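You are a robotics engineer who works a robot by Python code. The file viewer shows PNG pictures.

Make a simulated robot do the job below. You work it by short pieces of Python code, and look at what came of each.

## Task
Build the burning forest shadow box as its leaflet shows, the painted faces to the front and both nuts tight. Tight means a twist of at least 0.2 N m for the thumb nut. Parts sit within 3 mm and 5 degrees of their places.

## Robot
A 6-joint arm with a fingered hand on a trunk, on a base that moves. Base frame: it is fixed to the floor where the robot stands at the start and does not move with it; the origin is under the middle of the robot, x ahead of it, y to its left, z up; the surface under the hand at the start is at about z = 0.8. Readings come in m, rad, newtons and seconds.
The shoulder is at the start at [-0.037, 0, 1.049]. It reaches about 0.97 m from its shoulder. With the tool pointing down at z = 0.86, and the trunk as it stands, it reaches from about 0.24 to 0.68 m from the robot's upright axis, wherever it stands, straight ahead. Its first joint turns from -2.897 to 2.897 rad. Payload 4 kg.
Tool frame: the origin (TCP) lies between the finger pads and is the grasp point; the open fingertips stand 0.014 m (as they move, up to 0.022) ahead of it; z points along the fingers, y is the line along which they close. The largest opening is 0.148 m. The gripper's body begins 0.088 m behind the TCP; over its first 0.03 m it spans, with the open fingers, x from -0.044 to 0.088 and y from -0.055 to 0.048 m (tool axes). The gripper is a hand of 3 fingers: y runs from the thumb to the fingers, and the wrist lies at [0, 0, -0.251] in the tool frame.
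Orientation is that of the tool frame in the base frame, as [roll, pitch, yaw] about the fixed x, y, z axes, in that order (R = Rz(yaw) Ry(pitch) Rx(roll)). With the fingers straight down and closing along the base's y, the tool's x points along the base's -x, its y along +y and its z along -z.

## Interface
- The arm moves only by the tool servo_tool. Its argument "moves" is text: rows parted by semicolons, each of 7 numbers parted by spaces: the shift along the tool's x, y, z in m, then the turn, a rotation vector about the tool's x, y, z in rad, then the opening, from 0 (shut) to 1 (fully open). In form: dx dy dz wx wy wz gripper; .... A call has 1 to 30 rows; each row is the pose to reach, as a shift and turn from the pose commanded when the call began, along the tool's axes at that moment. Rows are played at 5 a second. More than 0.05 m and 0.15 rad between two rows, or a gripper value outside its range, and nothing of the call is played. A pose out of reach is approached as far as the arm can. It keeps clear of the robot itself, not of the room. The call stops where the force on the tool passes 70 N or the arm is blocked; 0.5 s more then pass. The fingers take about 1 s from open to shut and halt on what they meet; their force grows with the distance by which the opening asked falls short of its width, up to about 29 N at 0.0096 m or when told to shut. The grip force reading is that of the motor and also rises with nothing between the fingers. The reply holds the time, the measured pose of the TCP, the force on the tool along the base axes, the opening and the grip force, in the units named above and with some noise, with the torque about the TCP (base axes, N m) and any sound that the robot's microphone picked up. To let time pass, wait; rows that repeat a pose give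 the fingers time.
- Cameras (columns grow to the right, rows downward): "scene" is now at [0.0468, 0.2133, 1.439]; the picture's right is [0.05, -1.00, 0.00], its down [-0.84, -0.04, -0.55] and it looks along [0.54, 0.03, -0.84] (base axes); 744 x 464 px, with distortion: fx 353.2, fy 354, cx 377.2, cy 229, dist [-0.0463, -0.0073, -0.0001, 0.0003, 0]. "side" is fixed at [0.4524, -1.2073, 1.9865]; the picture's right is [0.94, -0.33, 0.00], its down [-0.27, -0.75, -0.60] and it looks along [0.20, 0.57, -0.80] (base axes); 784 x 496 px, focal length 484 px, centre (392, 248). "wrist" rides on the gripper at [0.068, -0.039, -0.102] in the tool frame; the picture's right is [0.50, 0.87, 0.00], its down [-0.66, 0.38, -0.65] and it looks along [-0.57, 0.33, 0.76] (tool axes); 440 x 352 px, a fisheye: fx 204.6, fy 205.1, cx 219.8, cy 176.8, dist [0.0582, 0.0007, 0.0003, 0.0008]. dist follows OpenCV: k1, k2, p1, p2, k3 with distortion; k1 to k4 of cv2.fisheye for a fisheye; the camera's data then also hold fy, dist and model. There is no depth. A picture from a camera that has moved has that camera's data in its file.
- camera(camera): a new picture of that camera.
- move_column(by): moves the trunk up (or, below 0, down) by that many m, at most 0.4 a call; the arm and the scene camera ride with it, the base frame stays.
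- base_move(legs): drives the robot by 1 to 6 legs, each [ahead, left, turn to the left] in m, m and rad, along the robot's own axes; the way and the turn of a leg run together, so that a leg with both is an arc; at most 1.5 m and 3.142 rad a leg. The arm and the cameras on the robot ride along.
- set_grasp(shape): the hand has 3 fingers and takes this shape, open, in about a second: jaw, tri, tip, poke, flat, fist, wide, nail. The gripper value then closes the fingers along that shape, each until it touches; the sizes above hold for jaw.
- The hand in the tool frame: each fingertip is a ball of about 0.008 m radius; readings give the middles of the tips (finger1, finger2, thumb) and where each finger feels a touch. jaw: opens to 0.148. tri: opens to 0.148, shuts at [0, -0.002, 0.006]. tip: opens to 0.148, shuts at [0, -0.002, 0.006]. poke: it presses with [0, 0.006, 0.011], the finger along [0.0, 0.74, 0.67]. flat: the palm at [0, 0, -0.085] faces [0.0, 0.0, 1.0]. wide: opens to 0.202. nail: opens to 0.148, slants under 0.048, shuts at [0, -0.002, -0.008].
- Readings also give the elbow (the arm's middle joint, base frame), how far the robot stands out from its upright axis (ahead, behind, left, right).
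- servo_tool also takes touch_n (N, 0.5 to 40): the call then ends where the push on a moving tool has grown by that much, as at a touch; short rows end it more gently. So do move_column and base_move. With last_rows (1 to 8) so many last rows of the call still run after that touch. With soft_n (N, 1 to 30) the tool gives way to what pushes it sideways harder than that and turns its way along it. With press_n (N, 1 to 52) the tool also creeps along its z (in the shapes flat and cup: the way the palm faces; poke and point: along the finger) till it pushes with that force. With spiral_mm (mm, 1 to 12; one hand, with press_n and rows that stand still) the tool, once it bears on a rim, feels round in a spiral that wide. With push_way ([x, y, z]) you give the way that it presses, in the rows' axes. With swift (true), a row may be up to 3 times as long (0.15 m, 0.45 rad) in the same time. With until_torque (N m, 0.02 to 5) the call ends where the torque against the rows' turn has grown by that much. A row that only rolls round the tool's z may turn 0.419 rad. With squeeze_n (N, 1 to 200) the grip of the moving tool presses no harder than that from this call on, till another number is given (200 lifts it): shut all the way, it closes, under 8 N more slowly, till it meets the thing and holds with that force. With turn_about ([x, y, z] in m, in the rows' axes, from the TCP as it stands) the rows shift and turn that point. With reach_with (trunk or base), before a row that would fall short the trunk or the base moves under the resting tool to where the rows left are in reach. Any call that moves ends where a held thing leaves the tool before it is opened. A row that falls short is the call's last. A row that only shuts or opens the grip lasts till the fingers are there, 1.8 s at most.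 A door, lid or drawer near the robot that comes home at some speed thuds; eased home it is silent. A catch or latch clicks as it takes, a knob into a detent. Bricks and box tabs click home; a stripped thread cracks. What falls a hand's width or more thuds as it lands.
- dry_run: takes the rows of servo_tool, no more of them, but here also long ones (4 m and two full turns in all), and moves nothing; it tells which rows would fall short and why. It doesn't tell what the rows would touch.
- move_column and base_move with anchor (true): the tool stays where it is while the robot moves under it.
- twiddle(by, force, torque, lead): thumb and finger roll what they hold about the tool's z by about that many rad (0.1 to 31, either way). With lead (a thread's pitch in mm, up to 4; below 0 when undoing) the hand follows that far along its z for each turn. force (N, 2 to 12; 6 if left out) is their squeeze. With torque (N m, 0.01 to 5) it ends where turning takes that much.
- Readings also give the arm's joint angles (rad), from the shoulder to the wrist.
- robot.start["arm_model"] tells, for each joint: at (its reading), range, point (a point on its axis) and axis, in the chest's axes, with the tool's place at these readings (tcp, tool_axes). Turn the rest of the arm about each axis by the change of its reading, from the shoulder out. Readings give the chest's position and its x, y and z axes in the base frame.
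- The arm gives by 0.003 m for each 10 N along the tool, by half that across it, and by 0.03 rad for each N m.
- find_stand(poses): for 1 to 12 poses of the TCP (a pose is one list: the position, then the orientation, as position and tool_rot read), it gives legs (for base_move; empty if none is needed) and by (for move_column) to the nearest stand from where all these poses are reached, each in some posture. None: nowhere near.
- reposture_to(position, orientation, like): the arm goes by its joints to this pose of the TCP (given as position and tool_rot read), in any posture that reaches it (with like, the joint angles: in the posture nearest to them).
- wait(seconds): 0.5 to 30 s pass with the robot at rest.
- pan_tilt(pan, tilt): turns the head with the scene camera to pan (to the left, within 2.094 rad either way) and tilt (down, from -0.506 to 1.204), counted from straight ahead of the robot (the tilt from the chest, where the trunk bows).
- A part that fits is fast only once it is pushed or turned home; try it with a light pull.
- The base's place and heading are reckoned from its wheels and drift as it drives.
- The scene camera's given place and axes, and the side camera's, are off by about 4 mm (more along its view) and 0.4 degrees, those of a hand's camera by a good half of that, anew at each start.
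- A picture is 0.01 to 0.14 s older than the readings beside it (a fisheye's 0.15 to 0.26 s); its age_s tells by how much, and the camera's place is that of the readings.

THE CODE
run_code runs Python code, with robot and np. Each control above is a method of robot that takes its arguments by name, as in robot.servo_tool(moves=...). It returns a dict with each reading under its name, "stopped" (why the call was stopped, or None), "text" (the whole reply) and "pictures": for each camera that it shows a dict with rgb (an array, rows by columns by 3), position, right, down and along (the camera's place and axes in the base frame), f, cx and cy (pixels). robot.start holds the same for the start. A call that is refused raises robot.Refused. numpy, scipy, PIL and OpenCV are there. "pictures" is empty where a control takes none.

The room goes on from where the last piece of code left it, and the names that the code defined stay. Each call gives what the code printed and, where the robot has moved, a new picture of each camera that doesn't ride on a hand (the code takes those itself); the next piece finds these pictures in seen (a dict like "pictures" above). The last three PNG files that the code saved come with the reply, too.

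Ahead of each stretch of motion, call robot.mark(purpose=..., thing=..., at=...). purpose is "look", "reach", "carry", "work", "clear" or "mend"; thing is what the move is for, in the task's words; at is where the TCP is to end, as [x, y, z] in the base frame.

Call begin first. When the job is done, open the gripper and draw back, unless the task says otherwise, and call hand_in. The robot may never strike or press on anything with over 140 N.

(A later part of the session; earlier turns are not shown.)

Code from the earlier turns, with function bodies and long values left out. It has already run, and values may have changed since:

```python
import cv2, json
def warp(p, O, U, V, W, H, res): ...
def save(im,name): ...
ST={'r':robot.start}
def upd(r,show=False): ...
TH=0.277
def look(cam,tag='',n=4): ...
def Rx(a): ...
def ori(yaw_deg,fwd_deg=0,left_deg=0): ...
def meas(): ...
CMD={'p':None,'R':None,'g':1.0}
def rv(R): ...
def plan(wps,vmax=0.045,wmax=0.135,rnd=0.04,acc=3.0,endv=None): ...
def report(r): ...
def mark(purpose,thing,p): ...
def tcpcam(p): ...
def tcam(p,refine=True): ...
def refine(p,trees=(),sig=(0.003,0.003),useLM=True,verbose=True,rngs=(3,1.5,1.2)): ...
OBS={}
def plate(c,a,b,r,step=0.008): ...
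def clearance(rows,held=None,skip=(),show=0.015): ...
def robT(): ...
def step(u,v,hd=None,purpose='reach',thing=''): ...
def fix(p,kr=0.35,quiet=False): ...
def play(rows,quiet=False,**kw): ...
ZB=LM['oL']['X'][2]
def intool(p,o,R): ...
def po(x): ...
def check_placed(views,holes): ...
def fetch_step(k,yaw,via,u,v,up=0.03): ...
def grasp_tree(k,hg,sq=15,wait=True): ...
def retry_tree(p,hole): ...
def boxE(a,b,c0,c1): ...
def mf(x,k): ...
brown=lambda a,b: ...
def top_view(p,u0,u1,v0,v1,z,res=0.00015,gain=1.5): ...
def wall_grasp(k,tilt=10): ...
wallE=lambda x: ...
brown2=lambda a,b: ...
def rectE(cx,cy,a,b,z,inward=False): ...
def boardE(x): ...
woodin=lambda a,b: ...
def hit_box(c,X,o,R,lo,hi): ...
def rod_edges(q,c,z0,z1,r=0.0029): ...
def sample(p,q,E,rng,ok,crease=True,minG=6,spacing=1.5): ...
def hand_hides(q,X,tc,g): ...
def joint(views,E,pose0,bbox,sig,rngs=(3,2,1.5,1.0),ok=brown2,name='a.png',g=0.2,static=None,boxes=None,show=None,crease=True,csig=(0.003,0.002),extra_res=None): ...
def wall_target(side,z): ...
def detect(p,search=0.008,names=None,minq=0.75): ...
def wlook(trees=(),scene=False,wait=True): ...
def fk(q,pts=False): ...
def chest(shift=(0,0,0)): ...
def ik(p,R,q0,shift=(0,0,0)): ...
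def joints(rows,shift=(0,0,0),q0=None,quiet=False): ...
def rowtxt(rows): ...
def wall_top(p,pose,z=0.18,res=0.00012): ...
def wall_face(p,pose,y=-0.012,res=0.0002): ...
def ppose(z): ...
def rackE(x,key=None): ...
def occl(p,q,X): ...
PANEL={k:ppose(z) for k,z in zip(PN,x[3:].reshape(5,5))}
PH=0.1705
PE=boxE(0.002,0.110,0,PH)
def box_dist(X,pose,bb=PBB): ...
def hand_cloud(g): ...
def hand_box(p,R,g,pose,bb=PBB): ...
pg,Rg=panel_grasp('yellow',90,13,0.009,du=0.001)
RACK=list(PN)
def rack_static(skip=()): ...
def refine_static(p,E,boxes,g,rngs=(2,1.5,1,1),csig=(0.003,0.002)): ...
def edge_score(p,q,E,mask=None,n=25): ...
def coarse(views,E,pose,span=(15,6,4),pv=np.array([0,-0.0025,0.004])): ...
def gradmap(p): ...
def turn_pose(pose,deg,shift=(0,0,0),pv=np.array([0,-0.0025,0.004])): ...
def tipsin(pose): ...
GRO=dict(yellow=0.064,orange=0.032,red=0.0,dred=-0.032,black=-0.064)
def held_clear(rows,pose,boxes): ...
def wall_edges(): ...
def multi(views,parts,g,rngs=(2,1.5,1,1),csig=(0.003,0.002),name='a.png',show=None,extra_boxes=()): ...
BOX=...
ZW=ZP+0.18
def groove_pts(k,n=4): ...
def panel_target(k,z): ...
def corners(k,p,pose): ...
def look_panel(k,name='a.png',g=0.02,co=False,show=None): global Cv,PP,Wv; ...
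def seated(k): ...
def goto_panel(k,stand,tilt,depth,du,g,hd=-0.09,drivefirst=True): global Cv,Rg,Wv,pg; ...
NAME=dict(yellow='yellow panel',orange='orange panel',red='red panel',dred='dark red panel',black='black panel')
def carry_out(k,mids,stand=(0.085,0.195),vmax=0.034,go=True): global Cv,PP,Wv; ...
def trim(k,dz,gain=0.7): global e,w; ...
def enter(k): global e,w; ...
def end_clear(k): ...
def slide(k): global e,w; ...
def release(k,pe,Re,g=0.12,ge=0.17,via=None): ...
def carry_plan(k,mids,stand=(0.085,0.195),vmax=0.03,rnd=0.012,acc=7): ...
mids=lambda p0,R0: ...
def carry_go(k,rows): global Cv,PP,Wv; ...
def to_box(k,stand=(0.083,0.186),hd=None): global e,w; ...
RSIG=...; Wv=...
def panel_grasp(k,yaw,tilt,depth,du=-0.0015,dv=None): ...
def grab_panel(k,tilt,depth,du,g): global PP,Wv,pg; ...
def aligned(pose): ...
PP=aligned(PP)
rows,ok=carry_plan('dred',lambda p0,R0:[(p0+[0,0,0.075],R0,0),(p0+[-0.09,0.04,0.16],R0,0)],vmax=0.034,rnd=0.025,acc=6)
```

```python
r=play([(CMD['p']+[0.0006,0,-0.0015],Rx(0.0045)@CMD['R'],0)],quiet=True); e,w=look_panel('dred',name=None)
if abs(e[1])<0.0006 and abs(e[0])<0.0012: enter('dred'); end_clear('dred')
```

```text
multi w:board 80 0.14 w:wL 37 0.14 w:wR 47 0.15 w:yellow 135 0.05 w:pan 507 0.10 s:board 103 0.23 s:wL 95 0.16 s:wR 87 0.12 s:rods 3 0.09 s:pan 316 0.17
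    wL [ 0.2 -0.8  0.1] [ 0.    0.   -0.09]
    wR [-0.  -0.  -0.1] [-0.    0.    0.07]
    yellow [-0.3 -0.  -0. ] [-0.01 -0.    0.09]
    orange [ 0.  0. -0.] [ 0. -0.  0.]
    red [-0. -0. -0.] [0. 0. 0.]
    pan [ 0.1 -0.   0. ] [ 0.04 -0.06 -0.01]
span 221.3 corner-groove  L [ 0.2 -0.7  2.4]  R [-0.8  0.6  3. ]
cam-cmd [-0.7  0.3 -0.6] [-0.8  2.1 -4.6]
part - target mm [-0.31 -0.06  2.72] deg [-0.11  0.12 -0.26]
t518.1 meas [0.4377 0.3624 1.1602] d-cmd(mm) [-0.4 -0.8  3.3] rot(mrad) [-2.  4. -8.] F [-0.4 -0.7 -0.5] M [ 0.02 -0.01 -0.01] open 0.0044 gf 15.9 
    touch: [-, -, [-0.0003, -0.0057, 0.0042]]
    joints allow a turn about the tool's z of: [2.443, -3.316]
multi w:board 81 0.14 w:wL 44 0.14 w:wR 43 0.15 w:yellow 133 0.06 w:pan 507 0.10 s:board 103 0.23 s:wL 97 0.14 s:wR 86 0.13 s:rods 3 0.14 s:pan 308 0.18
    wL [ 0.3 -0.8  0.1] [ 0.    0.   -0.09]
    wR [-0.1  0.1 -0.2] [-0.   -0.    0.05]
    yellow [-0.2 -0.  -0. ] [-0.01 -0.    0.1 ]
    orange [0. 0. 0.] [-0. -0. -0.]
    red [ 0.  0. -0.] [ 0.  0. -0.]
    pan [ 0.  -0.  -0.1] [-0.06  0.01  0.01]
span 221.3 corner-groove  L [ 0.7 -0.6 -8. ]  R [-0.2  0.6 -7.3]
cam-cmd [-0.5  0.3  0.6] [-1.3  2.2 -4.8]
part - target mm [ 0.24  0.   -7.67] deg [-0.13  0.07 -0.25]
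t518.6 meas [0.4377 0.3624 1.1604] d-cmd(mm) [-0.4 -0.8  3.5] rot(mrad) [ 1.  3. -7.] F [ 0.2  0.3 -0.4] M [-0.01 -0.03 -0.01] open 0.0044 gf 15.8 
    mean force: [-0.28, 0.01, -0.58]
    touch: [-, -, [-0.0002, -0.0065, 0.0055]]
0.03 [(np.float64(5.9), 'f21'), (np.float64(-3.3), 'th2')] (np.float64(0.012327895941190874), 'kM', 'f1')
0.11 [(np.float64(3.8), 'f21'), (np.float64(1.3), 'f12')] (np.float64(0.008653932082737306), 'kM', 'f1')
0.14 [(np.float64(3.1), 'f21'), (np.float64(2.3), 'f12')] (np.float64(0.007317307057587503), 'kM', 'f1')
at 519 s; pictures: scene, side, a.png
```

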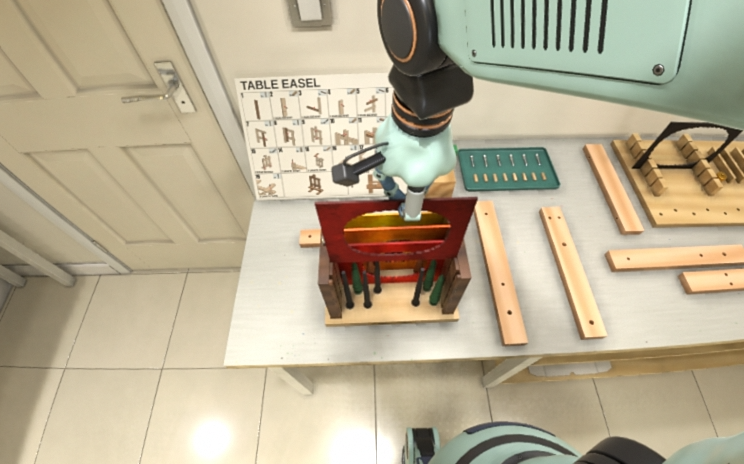

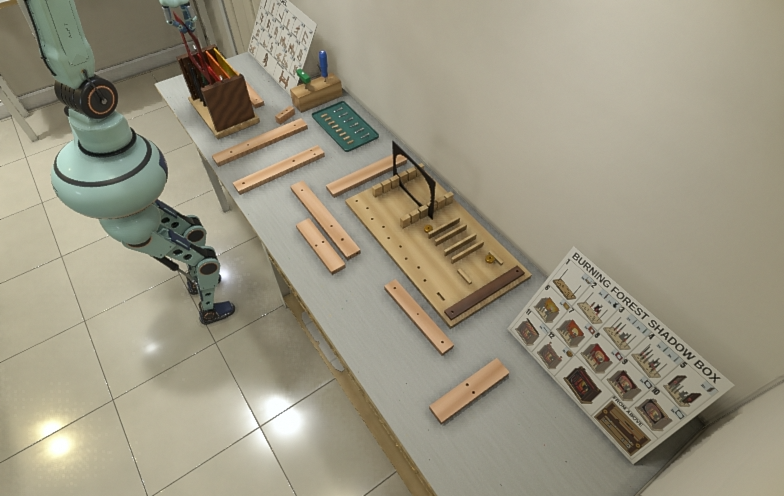

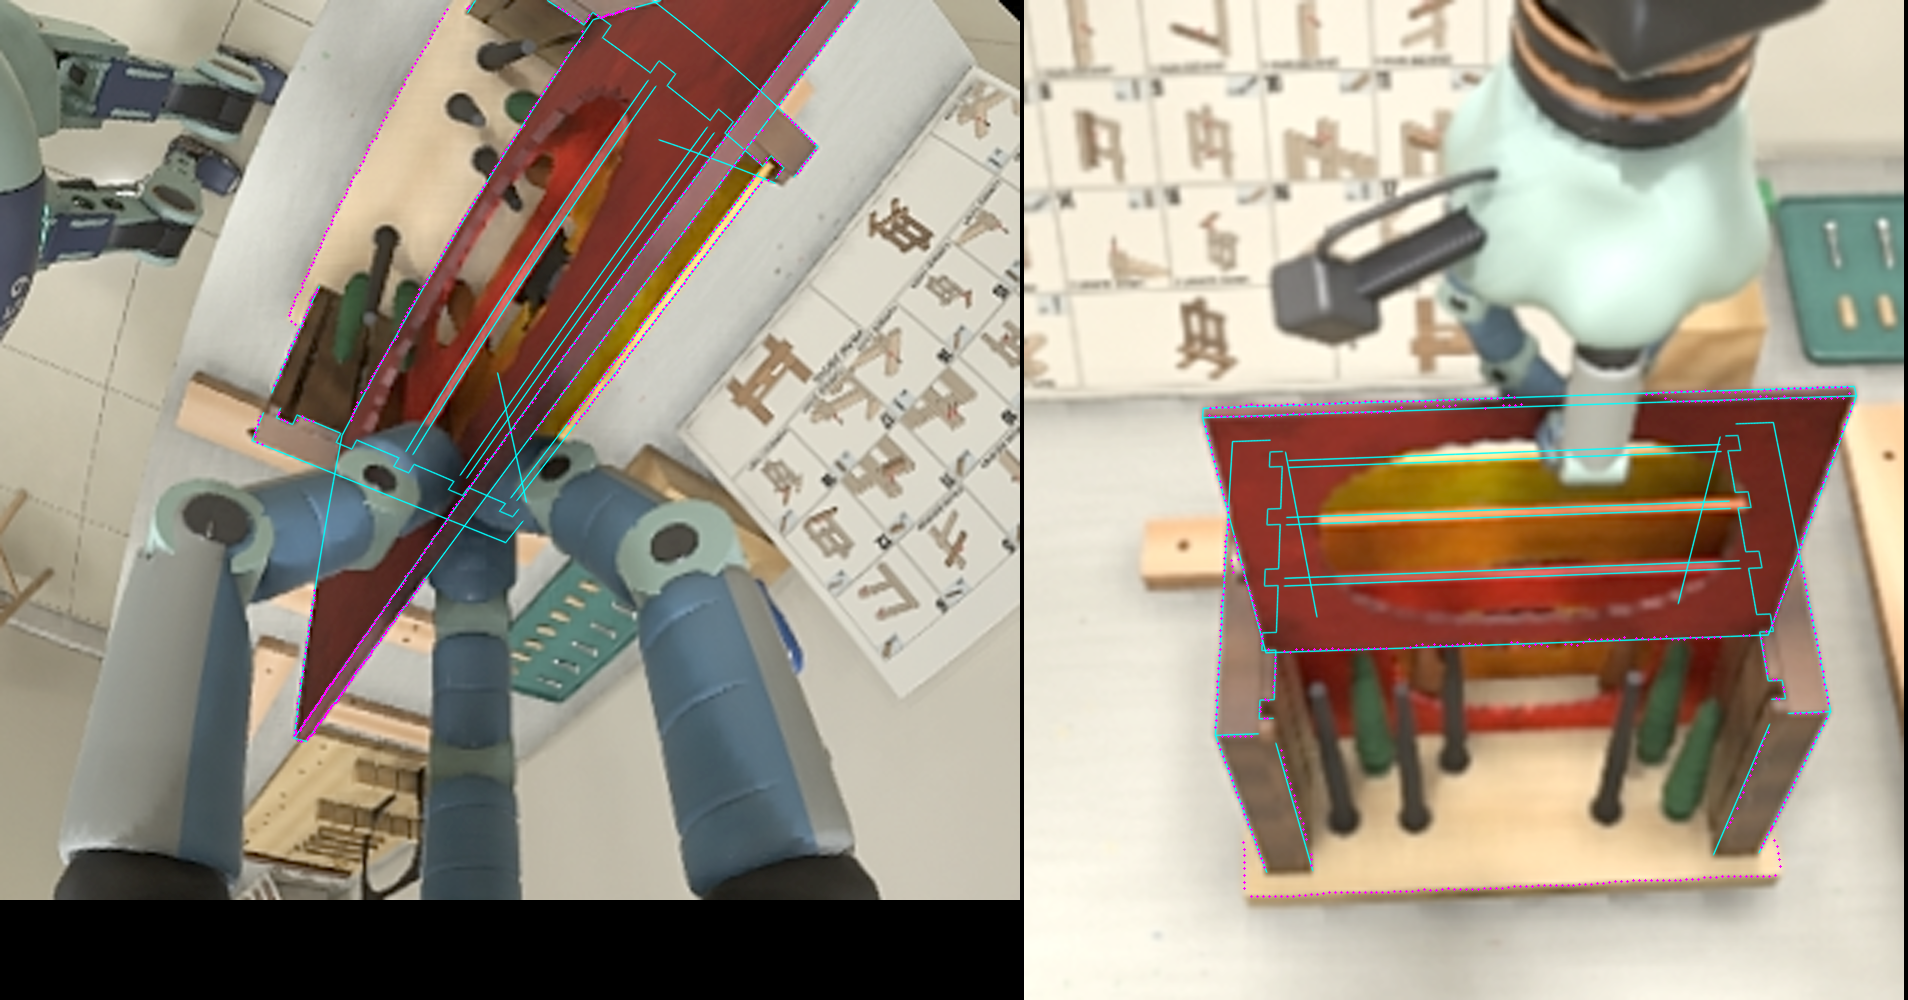

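```python
slide('dred')
```

```text
t526.1 meas [0.4362 0.3613 0.9911] d-cmd(mm) [-1.6 -1.6  3. ] rot(mrad) [-1.  2. -0.] F [-0.5  0.9  0.3] M [ 0.01 -0.01  0.02] open 0.0045 gf 16.0 
    touch: [-, -, [-0.0001, -0.0057, 0.0051]]
    joints allow a turn about the tool's z of: [2.443, -3.491]
descent [  -1.5   -1.1 -169.3] 0.16733243158975497
multi w:board 115 0.11 w:wL 117 0.06 w:wR 90 0.15 w:rods 28 0.09 w:yellow 186 0.08 w:orange 205 0.10 w:red 197 0.11 w:pan 437 0.08 s:board 103 0.18 s:wL 149 0.11 s:wR 136 0.14 s:rods 12 0.53 s:yellow 25 0.16 s:orange 50 0.32 s:red 33 0.25 s:pan 102 0.17
    wL [ 0.4 -0.7  0. ] [ 0.   -0.    0.13]
    wR [0.  0.3 0.1] [-0.    0.    0.01]
    yellow [-0.7 -0.   0.1] [-0.   -0.    0.08]
    orange [-0.1 -0.  -0.1] [-0.01 -0.    0.04]
    red [-0.1 -0.  -0.1] [ 0.   -0.   -0.02]
    pan [ 0.1 -0.5 -2. ] [-0.46 -0.03  0.13]
span 221.2 corner-groove  L [   0.2   -0.8 -173.7]  R [   0.8    0.4 -173.5]
cam-cmd [-0.7  0.1  1.6] [-0.6  1.1  1.7]
part - target mm [   0.48   -0.22 -173.6 ] deg [-0.   -0.49  0.16]
t526.6 meas [0.4362 0.3614 0.9911] d-cmd(mm) [-1.6 -1.5  3. ] rot(mrad) [-1.  2. -0.] F [-0.5  0.7 -1.2] M [-0.02 -0.    0.01] open 0.0045 gf 16.3 
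    mean force: [0.2, 0.03, -0.19]
    touch: [-, -, [-0.0002, -0.0059, 0.005]]
above board 1.3981979312166493
tips in panel frame [[7.4, -6.7, -12.3], [7.8, -16.0, -12.0], [-7.7, -10.5, -12.3]]
at 527 s; pictures: scene, side, a.png
```

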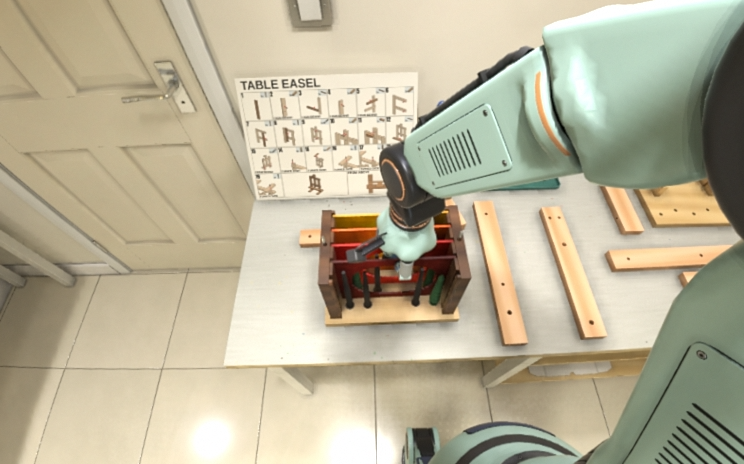

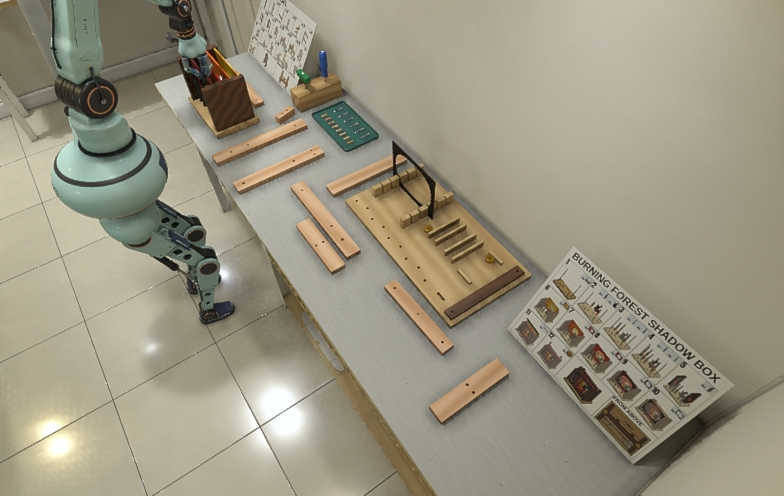

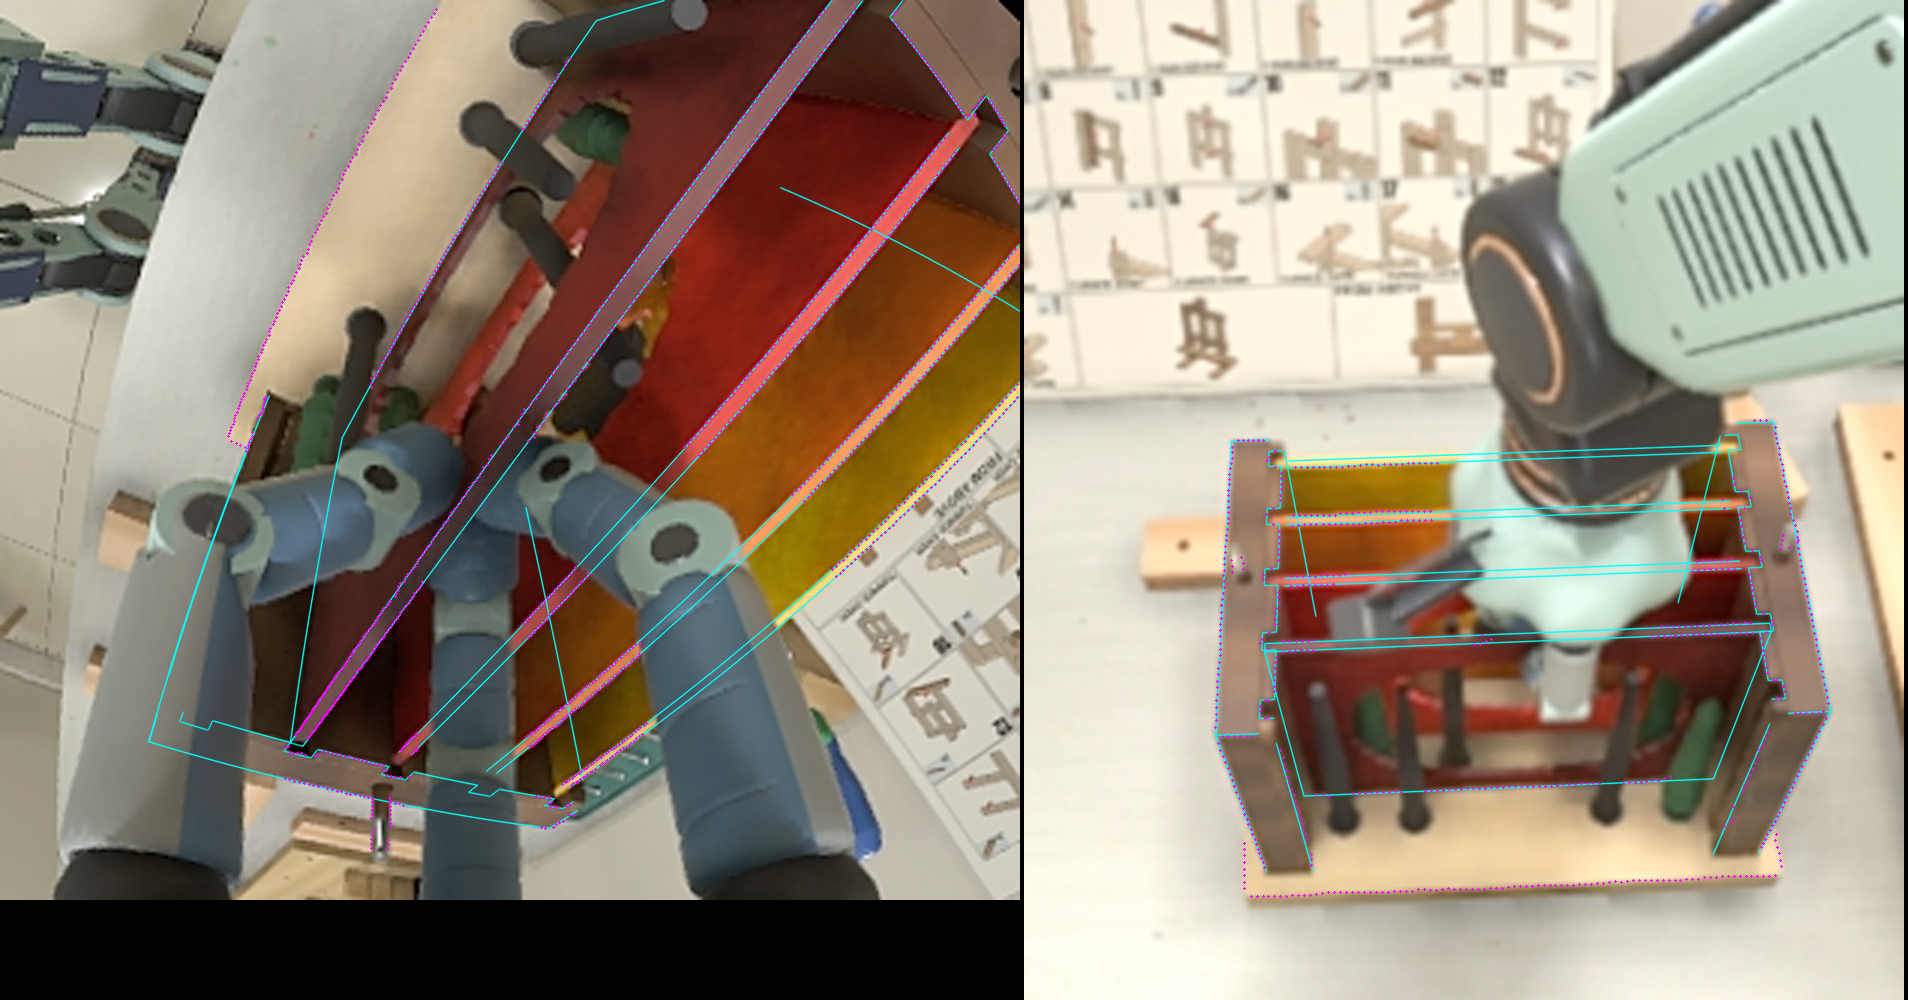

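```python
m0=meas()[0].copy(); mark('work',NAME['dred'],CMD['p']-[0,0,0.0015])
r=play([(CMD['p']-[0,0,0.001],CMD['R'],0),(CMD['p']-[0,0,0.0022],CMD['R'],0)],touch_n=6); print('descent',((meas()[0]-m0)*1000).round(1))
e,w=look_panel('dred',name=None); report(ST['r']); print('above board',(e[2]+ZW-ZB)*1000)
rp=robT()[0]
if ST['r']['mean force'][2]>1.2 and e[2]+ZW-ZB<0.0012:
    release('dred',np.array([0.56,rp[1]-0.05,1.11]),ori(-90,5))
```

```text
t527.4 meas [0.4377 0.3611 0.99  ] d-cmd(mm) [-0.1 -1.8  4.1] rot(mrad) [-1.  2. -0.] F [0.  0.4 4.7] M [ 0.    0.04 -0.01] open 0.0048 gf 16.4 
    touch: [-, -, [-0.0005, -0.0067, 0.0055]]
    joints allow a turn about the tool's z of: [2.443, -3.491]
descent [ 1.5 -0.4 -1.1]
multi w:board 115 0.12 w:wL 116 0.06 w:wR 93 0.15 w:rods 30 0.21 w:yellow 187 0.09 w:orange 208 0.11 w:red 198 0.10 w:pan 443 0.09 s:board 103 0.16 s:wL 148 0.12 s:wR 138 0.11 s:rods 11 0.24 s:yellow 24 0.11 s:orange 50 0.31 s:red 33 0.25 s:pan 102 0.13
    wL [ 0.3 -0.7  0.1] [ 0.   -0.    0.13]
    wR [0.  0.3 0.1] [-0.  0.  0.]
    yellow [-0.7 -0.   0. ] [-0.   -0.    0.08]
    orange [-0.1 -0.  -0.1] [-0.01 -0.    0.03]
    red [-0.1 -0.  -0. ] [ 0.   -0.   -0.02]
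    pan [ 0.  -0.1 -1. ] [-0.15 -0.02  0.08]
span 221.1 corner-groove  L [   0.6   -0.7 -173.6]  R [   0.8    0.3 -173.5]
cam-cmd [-0.6  0.1  2.9] [-0.2  1.5  1.6]
part - target mm [   0.71   -0.2  -173.58] deg [ 0.01 -0.61  0.07]
t527.9 meas [0.4376 0.3611 0.99  ] d-cmd(mm) [-0.2 -1.8  4.1] rot(mrad) [-1.  2. -0.] F [ 0.5 -0.5  4.6] M [-0.    0.03  0.  ] open 0.0048 gf 16.2 
    mean force: [-0.12, 0.43, 4.26]
    touch: [-, -, [-0.0008, -0.0057, 0.0045]]
above board 1.419584504409488
at 528 s; pictures: scene, side
```

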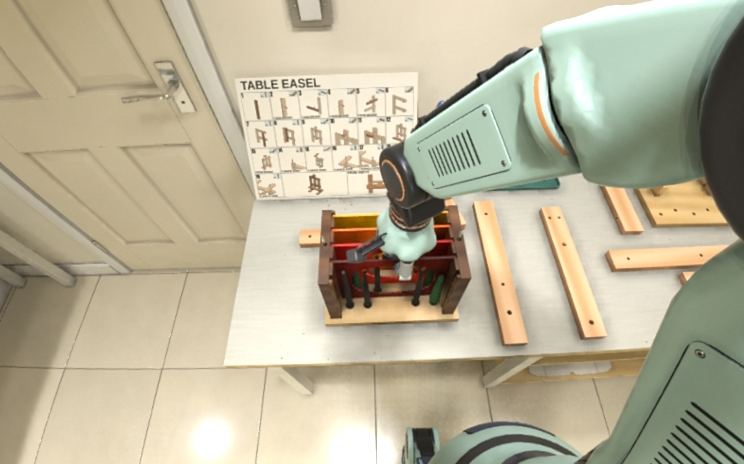

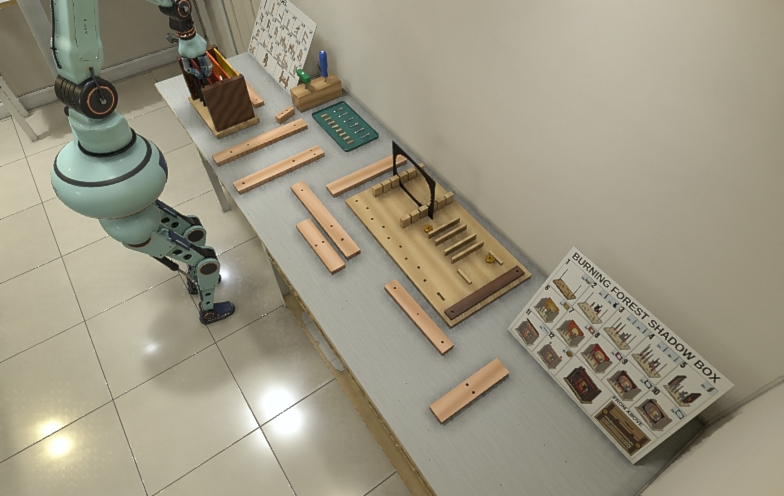

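```python
CMD['p']=CMD['p'].copy()
release('dred',np.array([0.56,rp[1]-0.05,1.11]),ori(-90,5))
Wv=wlook(wait=False); c=look('scene'); detect(c,0.005); refine(c,verbose=False)
B2={k:(dict(v,sig=np.array([0.0007,0.0001,0.0015,0.003,0.0005,0.003])) if k in GRO else v) for k,v in BOX.items()}
loc,wor=multi([Wv,c],B2,0.17,show=[((0,0,440,300),2),((290,180,490,340),5)])
```

```text
clear: {'kM': ('8', 'f1', '1/12'), 'kR': ('25', 'f2', '1/12'), 'in_red': ('3', 'f2', '1/12'), 'in_dred': ('-0', 'f1', '1/12')}
joints end [ 0.04  0.2   0.    1.78  0.02  0.97 -0.12] margins [2.35 1.52 0.35 2.79 1.04 2.54] err 0.0000 max step 0.10
t530.6 meas [0.561  0.1399 1.113 ] d-cmd(mm) [ 1.  -4.1  3. ] rot(mrad) [ 5. -1. -3.] F [-0.8 -0.3  0.4] M [-0.   -0.04  0.01] open 0.0255 gf 0.2 
    joints allow a turn about the tool's z of: [3.142, -2.793]
multi s:board 103 0.16 s:wL 149 0.14 s:wR 147 0.14 s:rods 12 0.47 s:yellow 77 0.13 s:orange 146 0.36 s:red 150 0.31 s:dred 148 0.17
    wL [ 0.3 -0.7  0.1] [ 0.   -0.    0.16]
    wR [0.1 0.2 0. ] [-0.   -0.   -0.04]
    yellow [-0.7 -0.  -0.2] [-0.   -0.    0.06]
    orange [0.2 0.  0. ] [-0.    0.    0.02]
    red [0.1 0.  0. ] [ 0.    0.   -0.01]
    dred [0.2 0.  0. ] [-0.    0.    0.01]
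multi w:board 23 0.08 w:wR 5 0.39 s:board 103 0.16 s:wL 149 0.13 s:wR 148 0.13 s:rods 12 0.47 s:yellow 76 0.13 s:orange 146 0.36 s:red 150 0.32 s:dred 148 0.16
    wL [ 0.3 -0.7  0.1] [ 0.   -0.    0.15]
    wR [0.  0.2 0. ] [-0.   -0.   -0.03]
    yellow [-0.3 -0.  -0.9] [-0.04 -0.    0.05]
    orange [0.  0.  0.3] [-0.01 -0.    0.02]
    red [0.  0.  0.2] [ 0.   -0.   -0.01]
    dred [0.1 0.  0.3] [-0.01  0.    0.01]
at 531 s; pictures: scene, side, b.png, a.png
```

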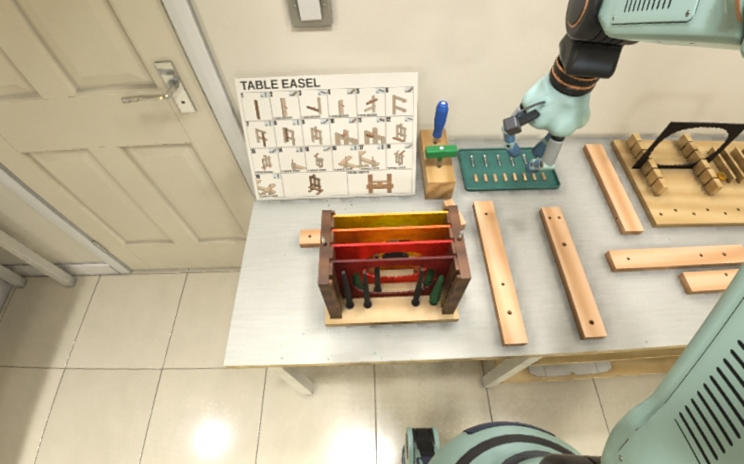

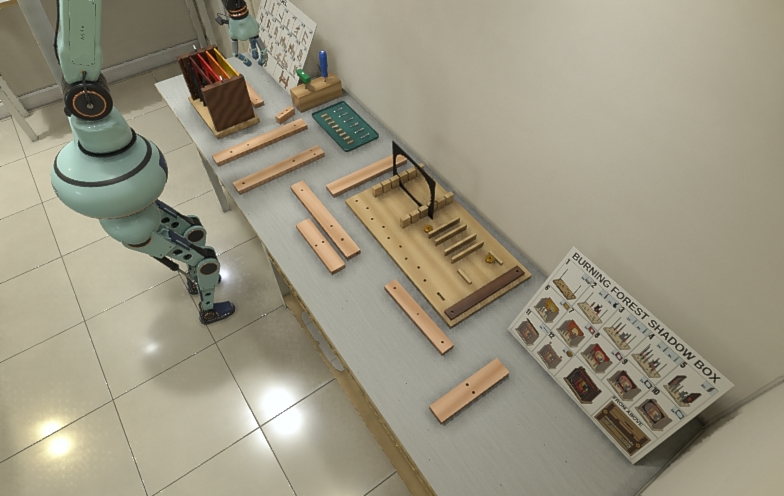

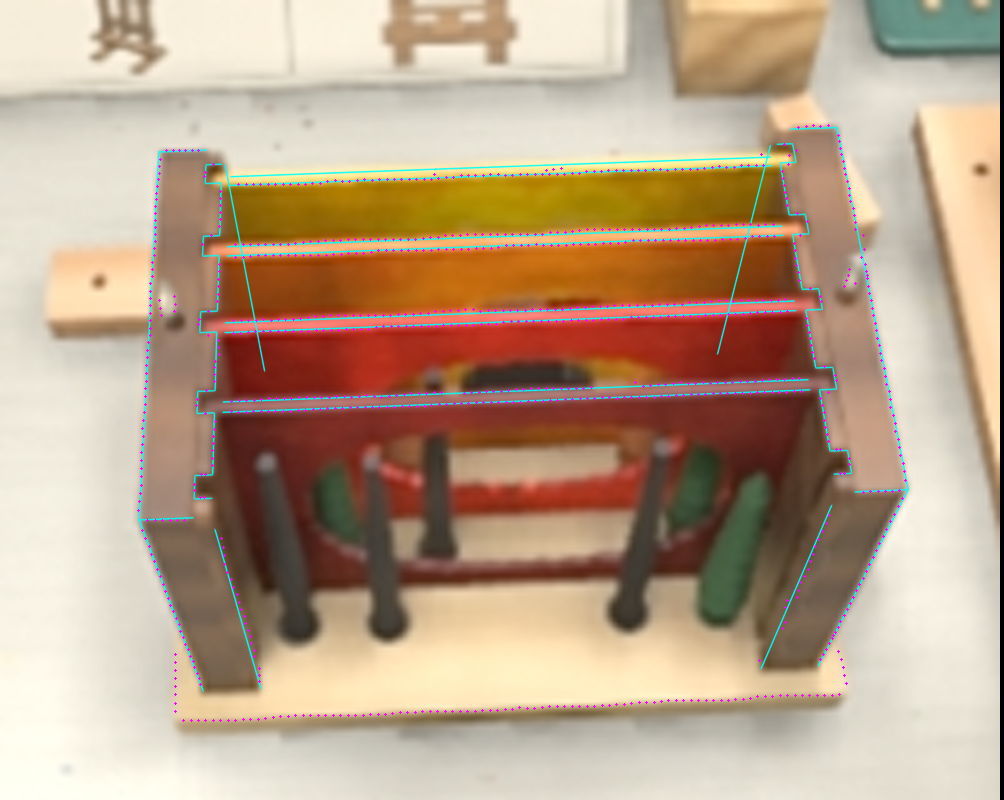

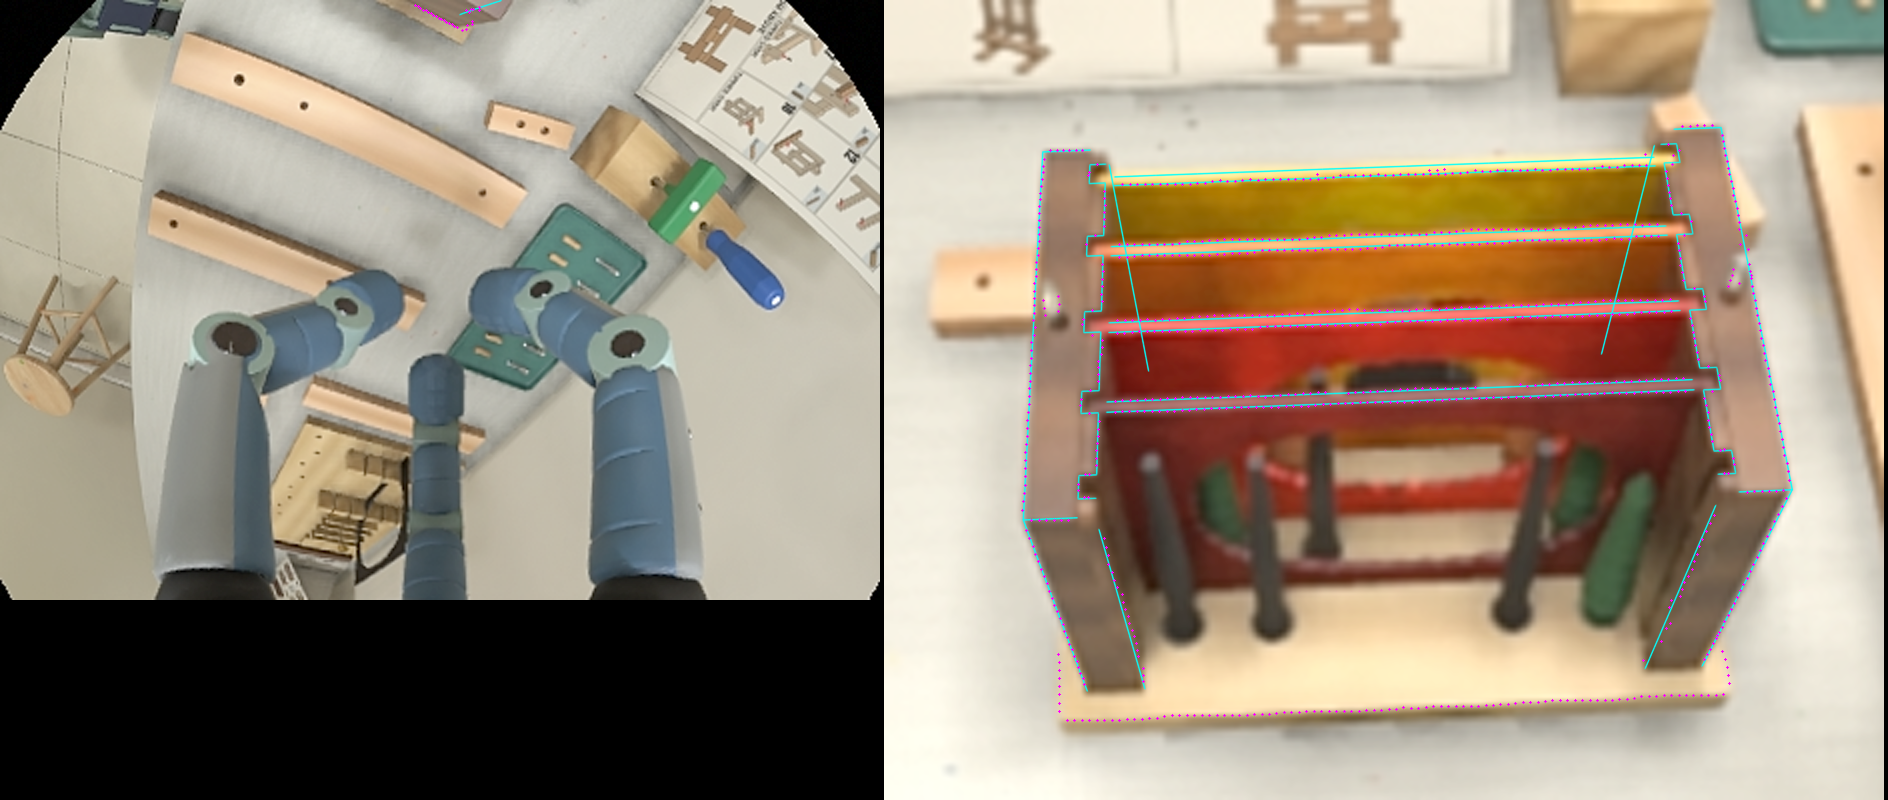

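```python
o,R=PANEL['black']; OBS['black']=plate(o+R@[0,0,PH/2],R[:,1]*0.108,R[:,2]*(PH/2-0.002),0.002,0.005)
def goto_panel(k,stand,tilt,depth,du,g,hd=-0.07):
    global Wv,Cv,pg,Rg
    step(stand[0],stand[1],TH+hd,'reach',NAME[k])
    pg,Rg=panel_grasp(k,-90,tilt,depth,du=du); pre=pg+[0,0,depth+0.02]
    CMD['p']=meas()[0]+[0.001,0.002,0]
    rows=plan([(pre+[-0.03,0,0.035],Rg,g),(pre,Rg,g)],vmax=0.045,wmax=0.145,rnd=0.03,acc=3)
    ok,Qs=joints(rows+[(pg+[0,0,0.06],Rg,g)]); print('elbow',Qs[:,3].min().round(2)); clearance(rows)
    if not ok or Qs[:,3].min()<0.4: return False
    mark('reach',NAME[k],pg); r=play(rows)
    Wv,Cv=wlook(scene=True)
    loc,wor=multi([Wv,Cv],{k:dict(E=PE,pose=PANEL[k],sig=RSIG)},g,rngs=(2,1.5,1,1),show=[((0,0,440,300),3),((410,60,580,210),4)]); PANEL[k]=loc[k]
    a,Rt=tcpcam(Wv); print('cam-cmd',((a-CMD['p'])*1000).round(1),(rv(Rt@CMD['R'].T)*1000).round(1))
    return True
if goto_panel('black',(0.089,-0.375),5.5,0.0055,0.0005,0.17):
    o,R=PANEL['black']; ims=[]
    for p in (Wv,Cv):
        im=warp(tcam(p),o+R@[-0.002,0.06,PH+0.005],-R[:,1],-R[:,2],1200,350,0.0001); im=(255*(im/255.)**(1/1.8)).astype(np.uint8)
        for z in (0,5,10,15): cv2.line(im,(0,50+z*10),(60,50+z*10),(255,0,0)); cv2.line(im,(590,50+z*10),(610,50+z*10),(255,0,0))
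        ims.append(im)
    save(np.vstack(ims),'b.png')
```

```text
drive [ 0.045 -0.567] 0.008 stopped None [0.1577, -0.3312, 0.098] clock 536.2
stand 18 [ 0.0007 -0.0227  0.1088] n 26 med 0.16 max 0.36 robot uv [ 0.0944 -0.3751] hd -0.0702
t536.7 meas [ 0.565  -0.4252  1.1153] d-cmd(mm) [-3.6 -3.8  5.3] rot(mrad) [ 2. -1. -7.] F [ 0.3 -0.2  0.1] M [ 0.02 -0.01  0.04] open 0.0255 gf 0.1 
    mean force: [0.22, 0.0, 0.32]
joints end [ 0.01  0.95  0.    0.65  0.01  1.35 -0.07] margins [2.83 1.1  0.61 2.85 0.66 2.88] err 0.0000 max step 0.22
elbow 0.65
clear: {}
t538.8 meas [ 0.7845 -0.4335  1.0118] d-cmd(mm) [-3.3 -4.8 -1.9] rot(mrad) [ 3.  3. -7.] F [ 0.7  0.1 -0.4] M [ 0.04 -0.01  0.  ] open 0.0255 gf 0.1 
    joints allow a turn about the tool's z of: [2.967, -2.793]
multi w:black 433 0.10 s:black 224 0.17
    black [ 0.1 -0.5  0.1] [ 0.02  0.04 -0.05]
cam-cmd [-0.6 -1.9 -3.2] [ 4.5  2.3 -9.3]
at 539 s; pictures: scene, side, b.png
```

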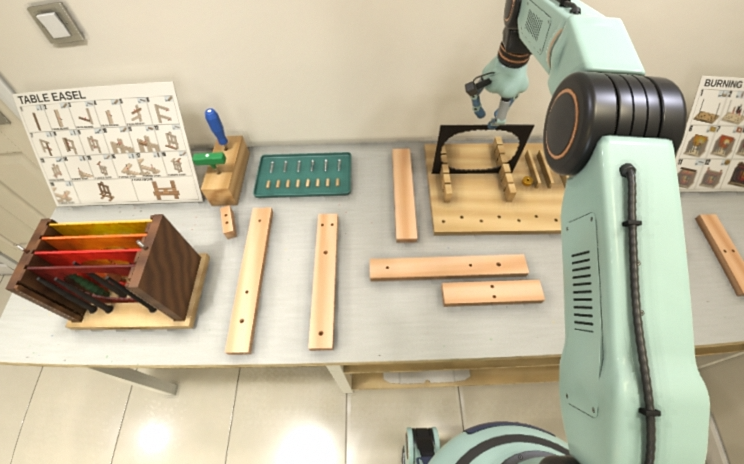

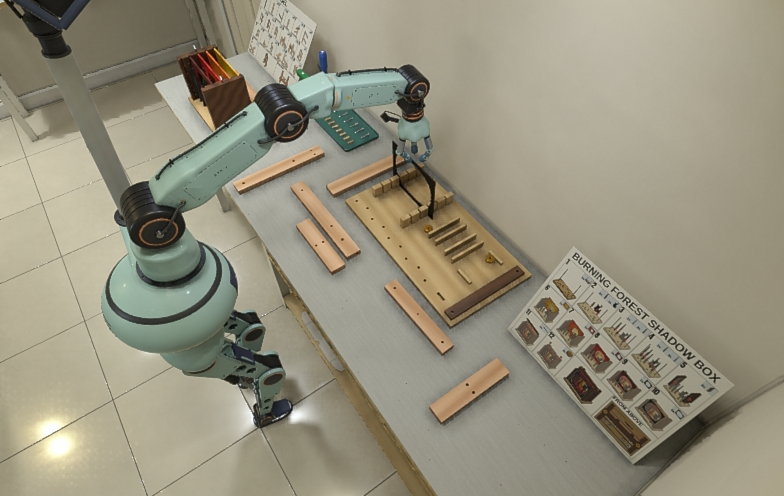

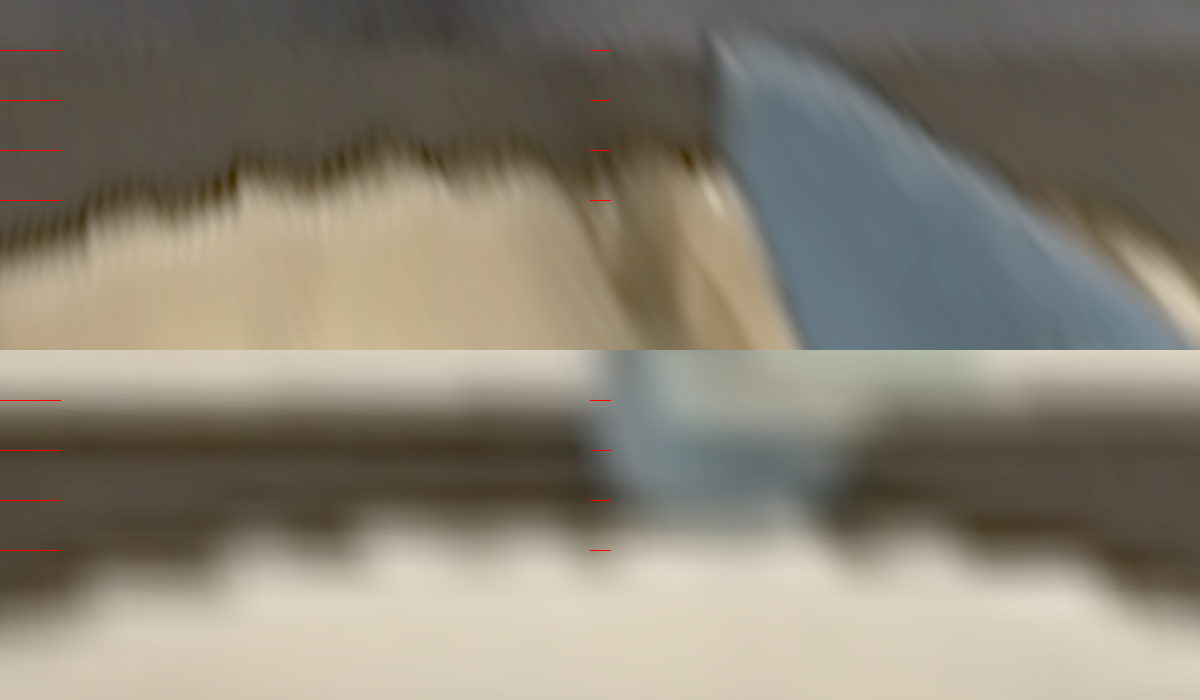

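```python
fix(Wv,kr=0.5,quiet=True); pg,Rg=panel_grasp('black',-90,5.5,0.0065,du=0.0008); Rc=CMD['eR'].T@Rg
r=play([(pg+[0,0,z],Rc,0.17) for z in (0.017,0.010,0.004,0.001,0)])
Wv=wlook()
loc,wor=multi([Wv],{'black':dict(E=PE,pose=PANEL['black'],sig=RSIG*0.2)},0.17,rngs=(2,1.5,1,1),show=[((60,0,400,300),3)])
tipsin(intool(Wv,*loc['black'])); a,Rt=tcpcam(Wv); print('cam-cmd',((a-CMD['p'])*1000).round(1))
```

```text
t540.4 meas [ 0.7865 -0.4319  0.9896] d-cmd(mm) [-1.8 -2.7  2.2] rot(mrad) [-2. -2. -4.] F [0.1 0.3 0.3] M [0.01 0.04 0.  ] open 0.0255 gf 0.1 
    joints allow a turn about the tool's z of: [2.967, -2.793]
multi w:black 502 0.09
    black [ 0.   0.1 -0. ] [ 0.   -0.   -0.01]
tips in panel frame [[15.6, 17.9, -4.7], [15.0, -18.0, -3.3], [-14.8, 0.9, -7.3]]
cam-cmd [0.1 0.5 1.3]
at 541 s; pictures: scene, side, a.png
```

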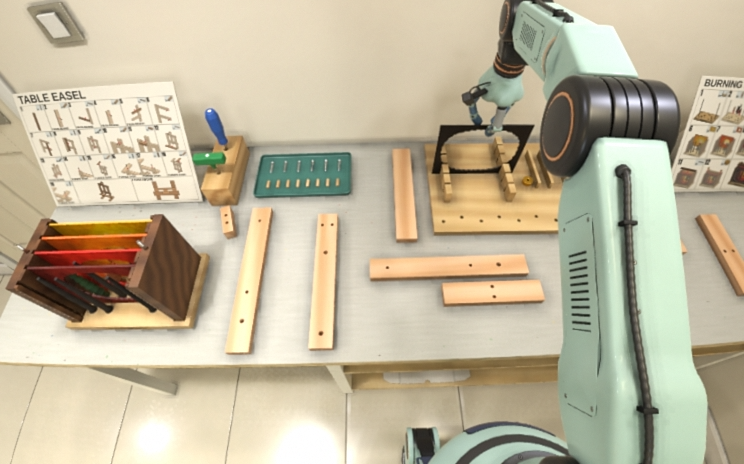

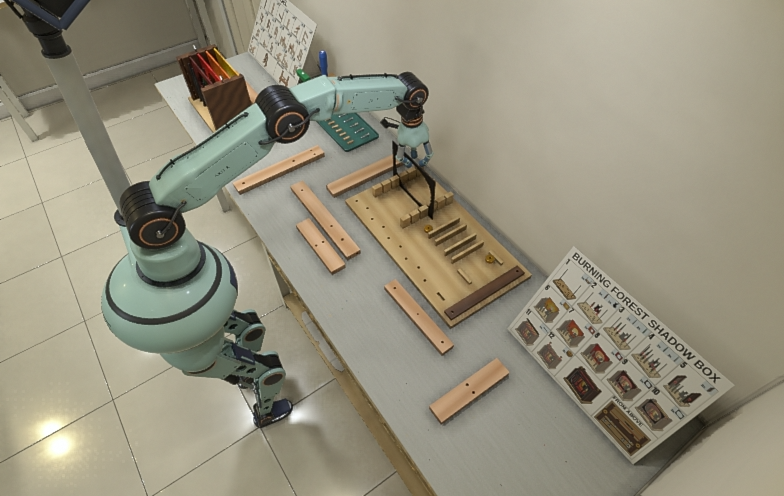

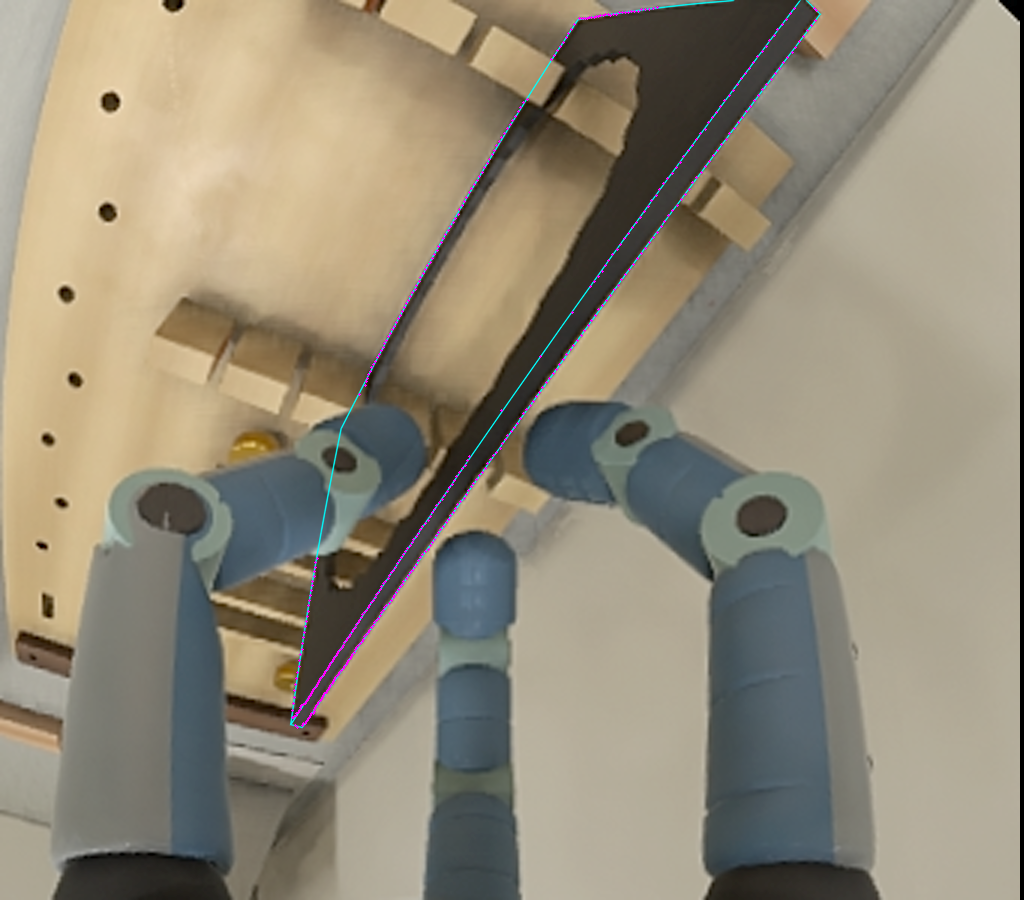

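```python
p0=CMD['p']-[0,0,0.0007]
r=play([(p0,CMD['R'],0.12),(p0,CMD['R'],0)],squeeze_n=16)
if r['grip_force']<12: r=upd(robot.wait(seconds=0.5))
Wv=wlook(); report(ST['r'])
loc,wor=multi([Wv],{'black':dict(E=PE,pose=PANEL['black'],sig=RSIG)},0.02,rngs=(3,2,1.5,1,1),show=[((60,0,400,300),3)]); PANEL['black']=loc['black']
PP=intool(Wv,*PANEL['black']); tipsin(PP); print(ST['r']['fingertips'])
```

```text
t542.3 meas [ 0.7873 -0.4307  0.9883] d-cmd(mm) [-1.  -1.5  1.6] rot(mrad) [-2. -2. -4.] F [-0.5 -0.2  0.2] M [-0.04  0.02 -0.03] open 0.0167 gf 16.0 
    touch: [-, -, [0.0, -0.0062, 0.0038]]
    joints allow a turn about the tool's z of: [2.967, -2.793]
t542.8 meas [ 0.7873 -0.4307  0.9883] d-cmd(mm) [-1.  -1.5  1.6] rot(mrad) [-2. -2. -4.] F [-0.6  1.  -0.2] M [0.01 0.05 0.03] open 0.0166 gf 15.9 
    mean force: [-0.16, 0.19, 0.11]
    touch: [-, -, [-0.0006, -0.0059, 0.0044]]
multi w:black 467 0.11
    black [ 0.3 -0.1  0.2] [-0.04  0.21  0.09]
tips in panel frame [[7.2, 5.7, -0.8], [7.0, -5.4, -2.0], [-7.7, 0.0, -4.7]]
[[0.0055, 0.0044, 0.0002], [-0.0056, 0.0041, 0.0014], [-0.0002, -0.0108, 0.0029]]
at 543 s; pictures: scene, side, a.png
```

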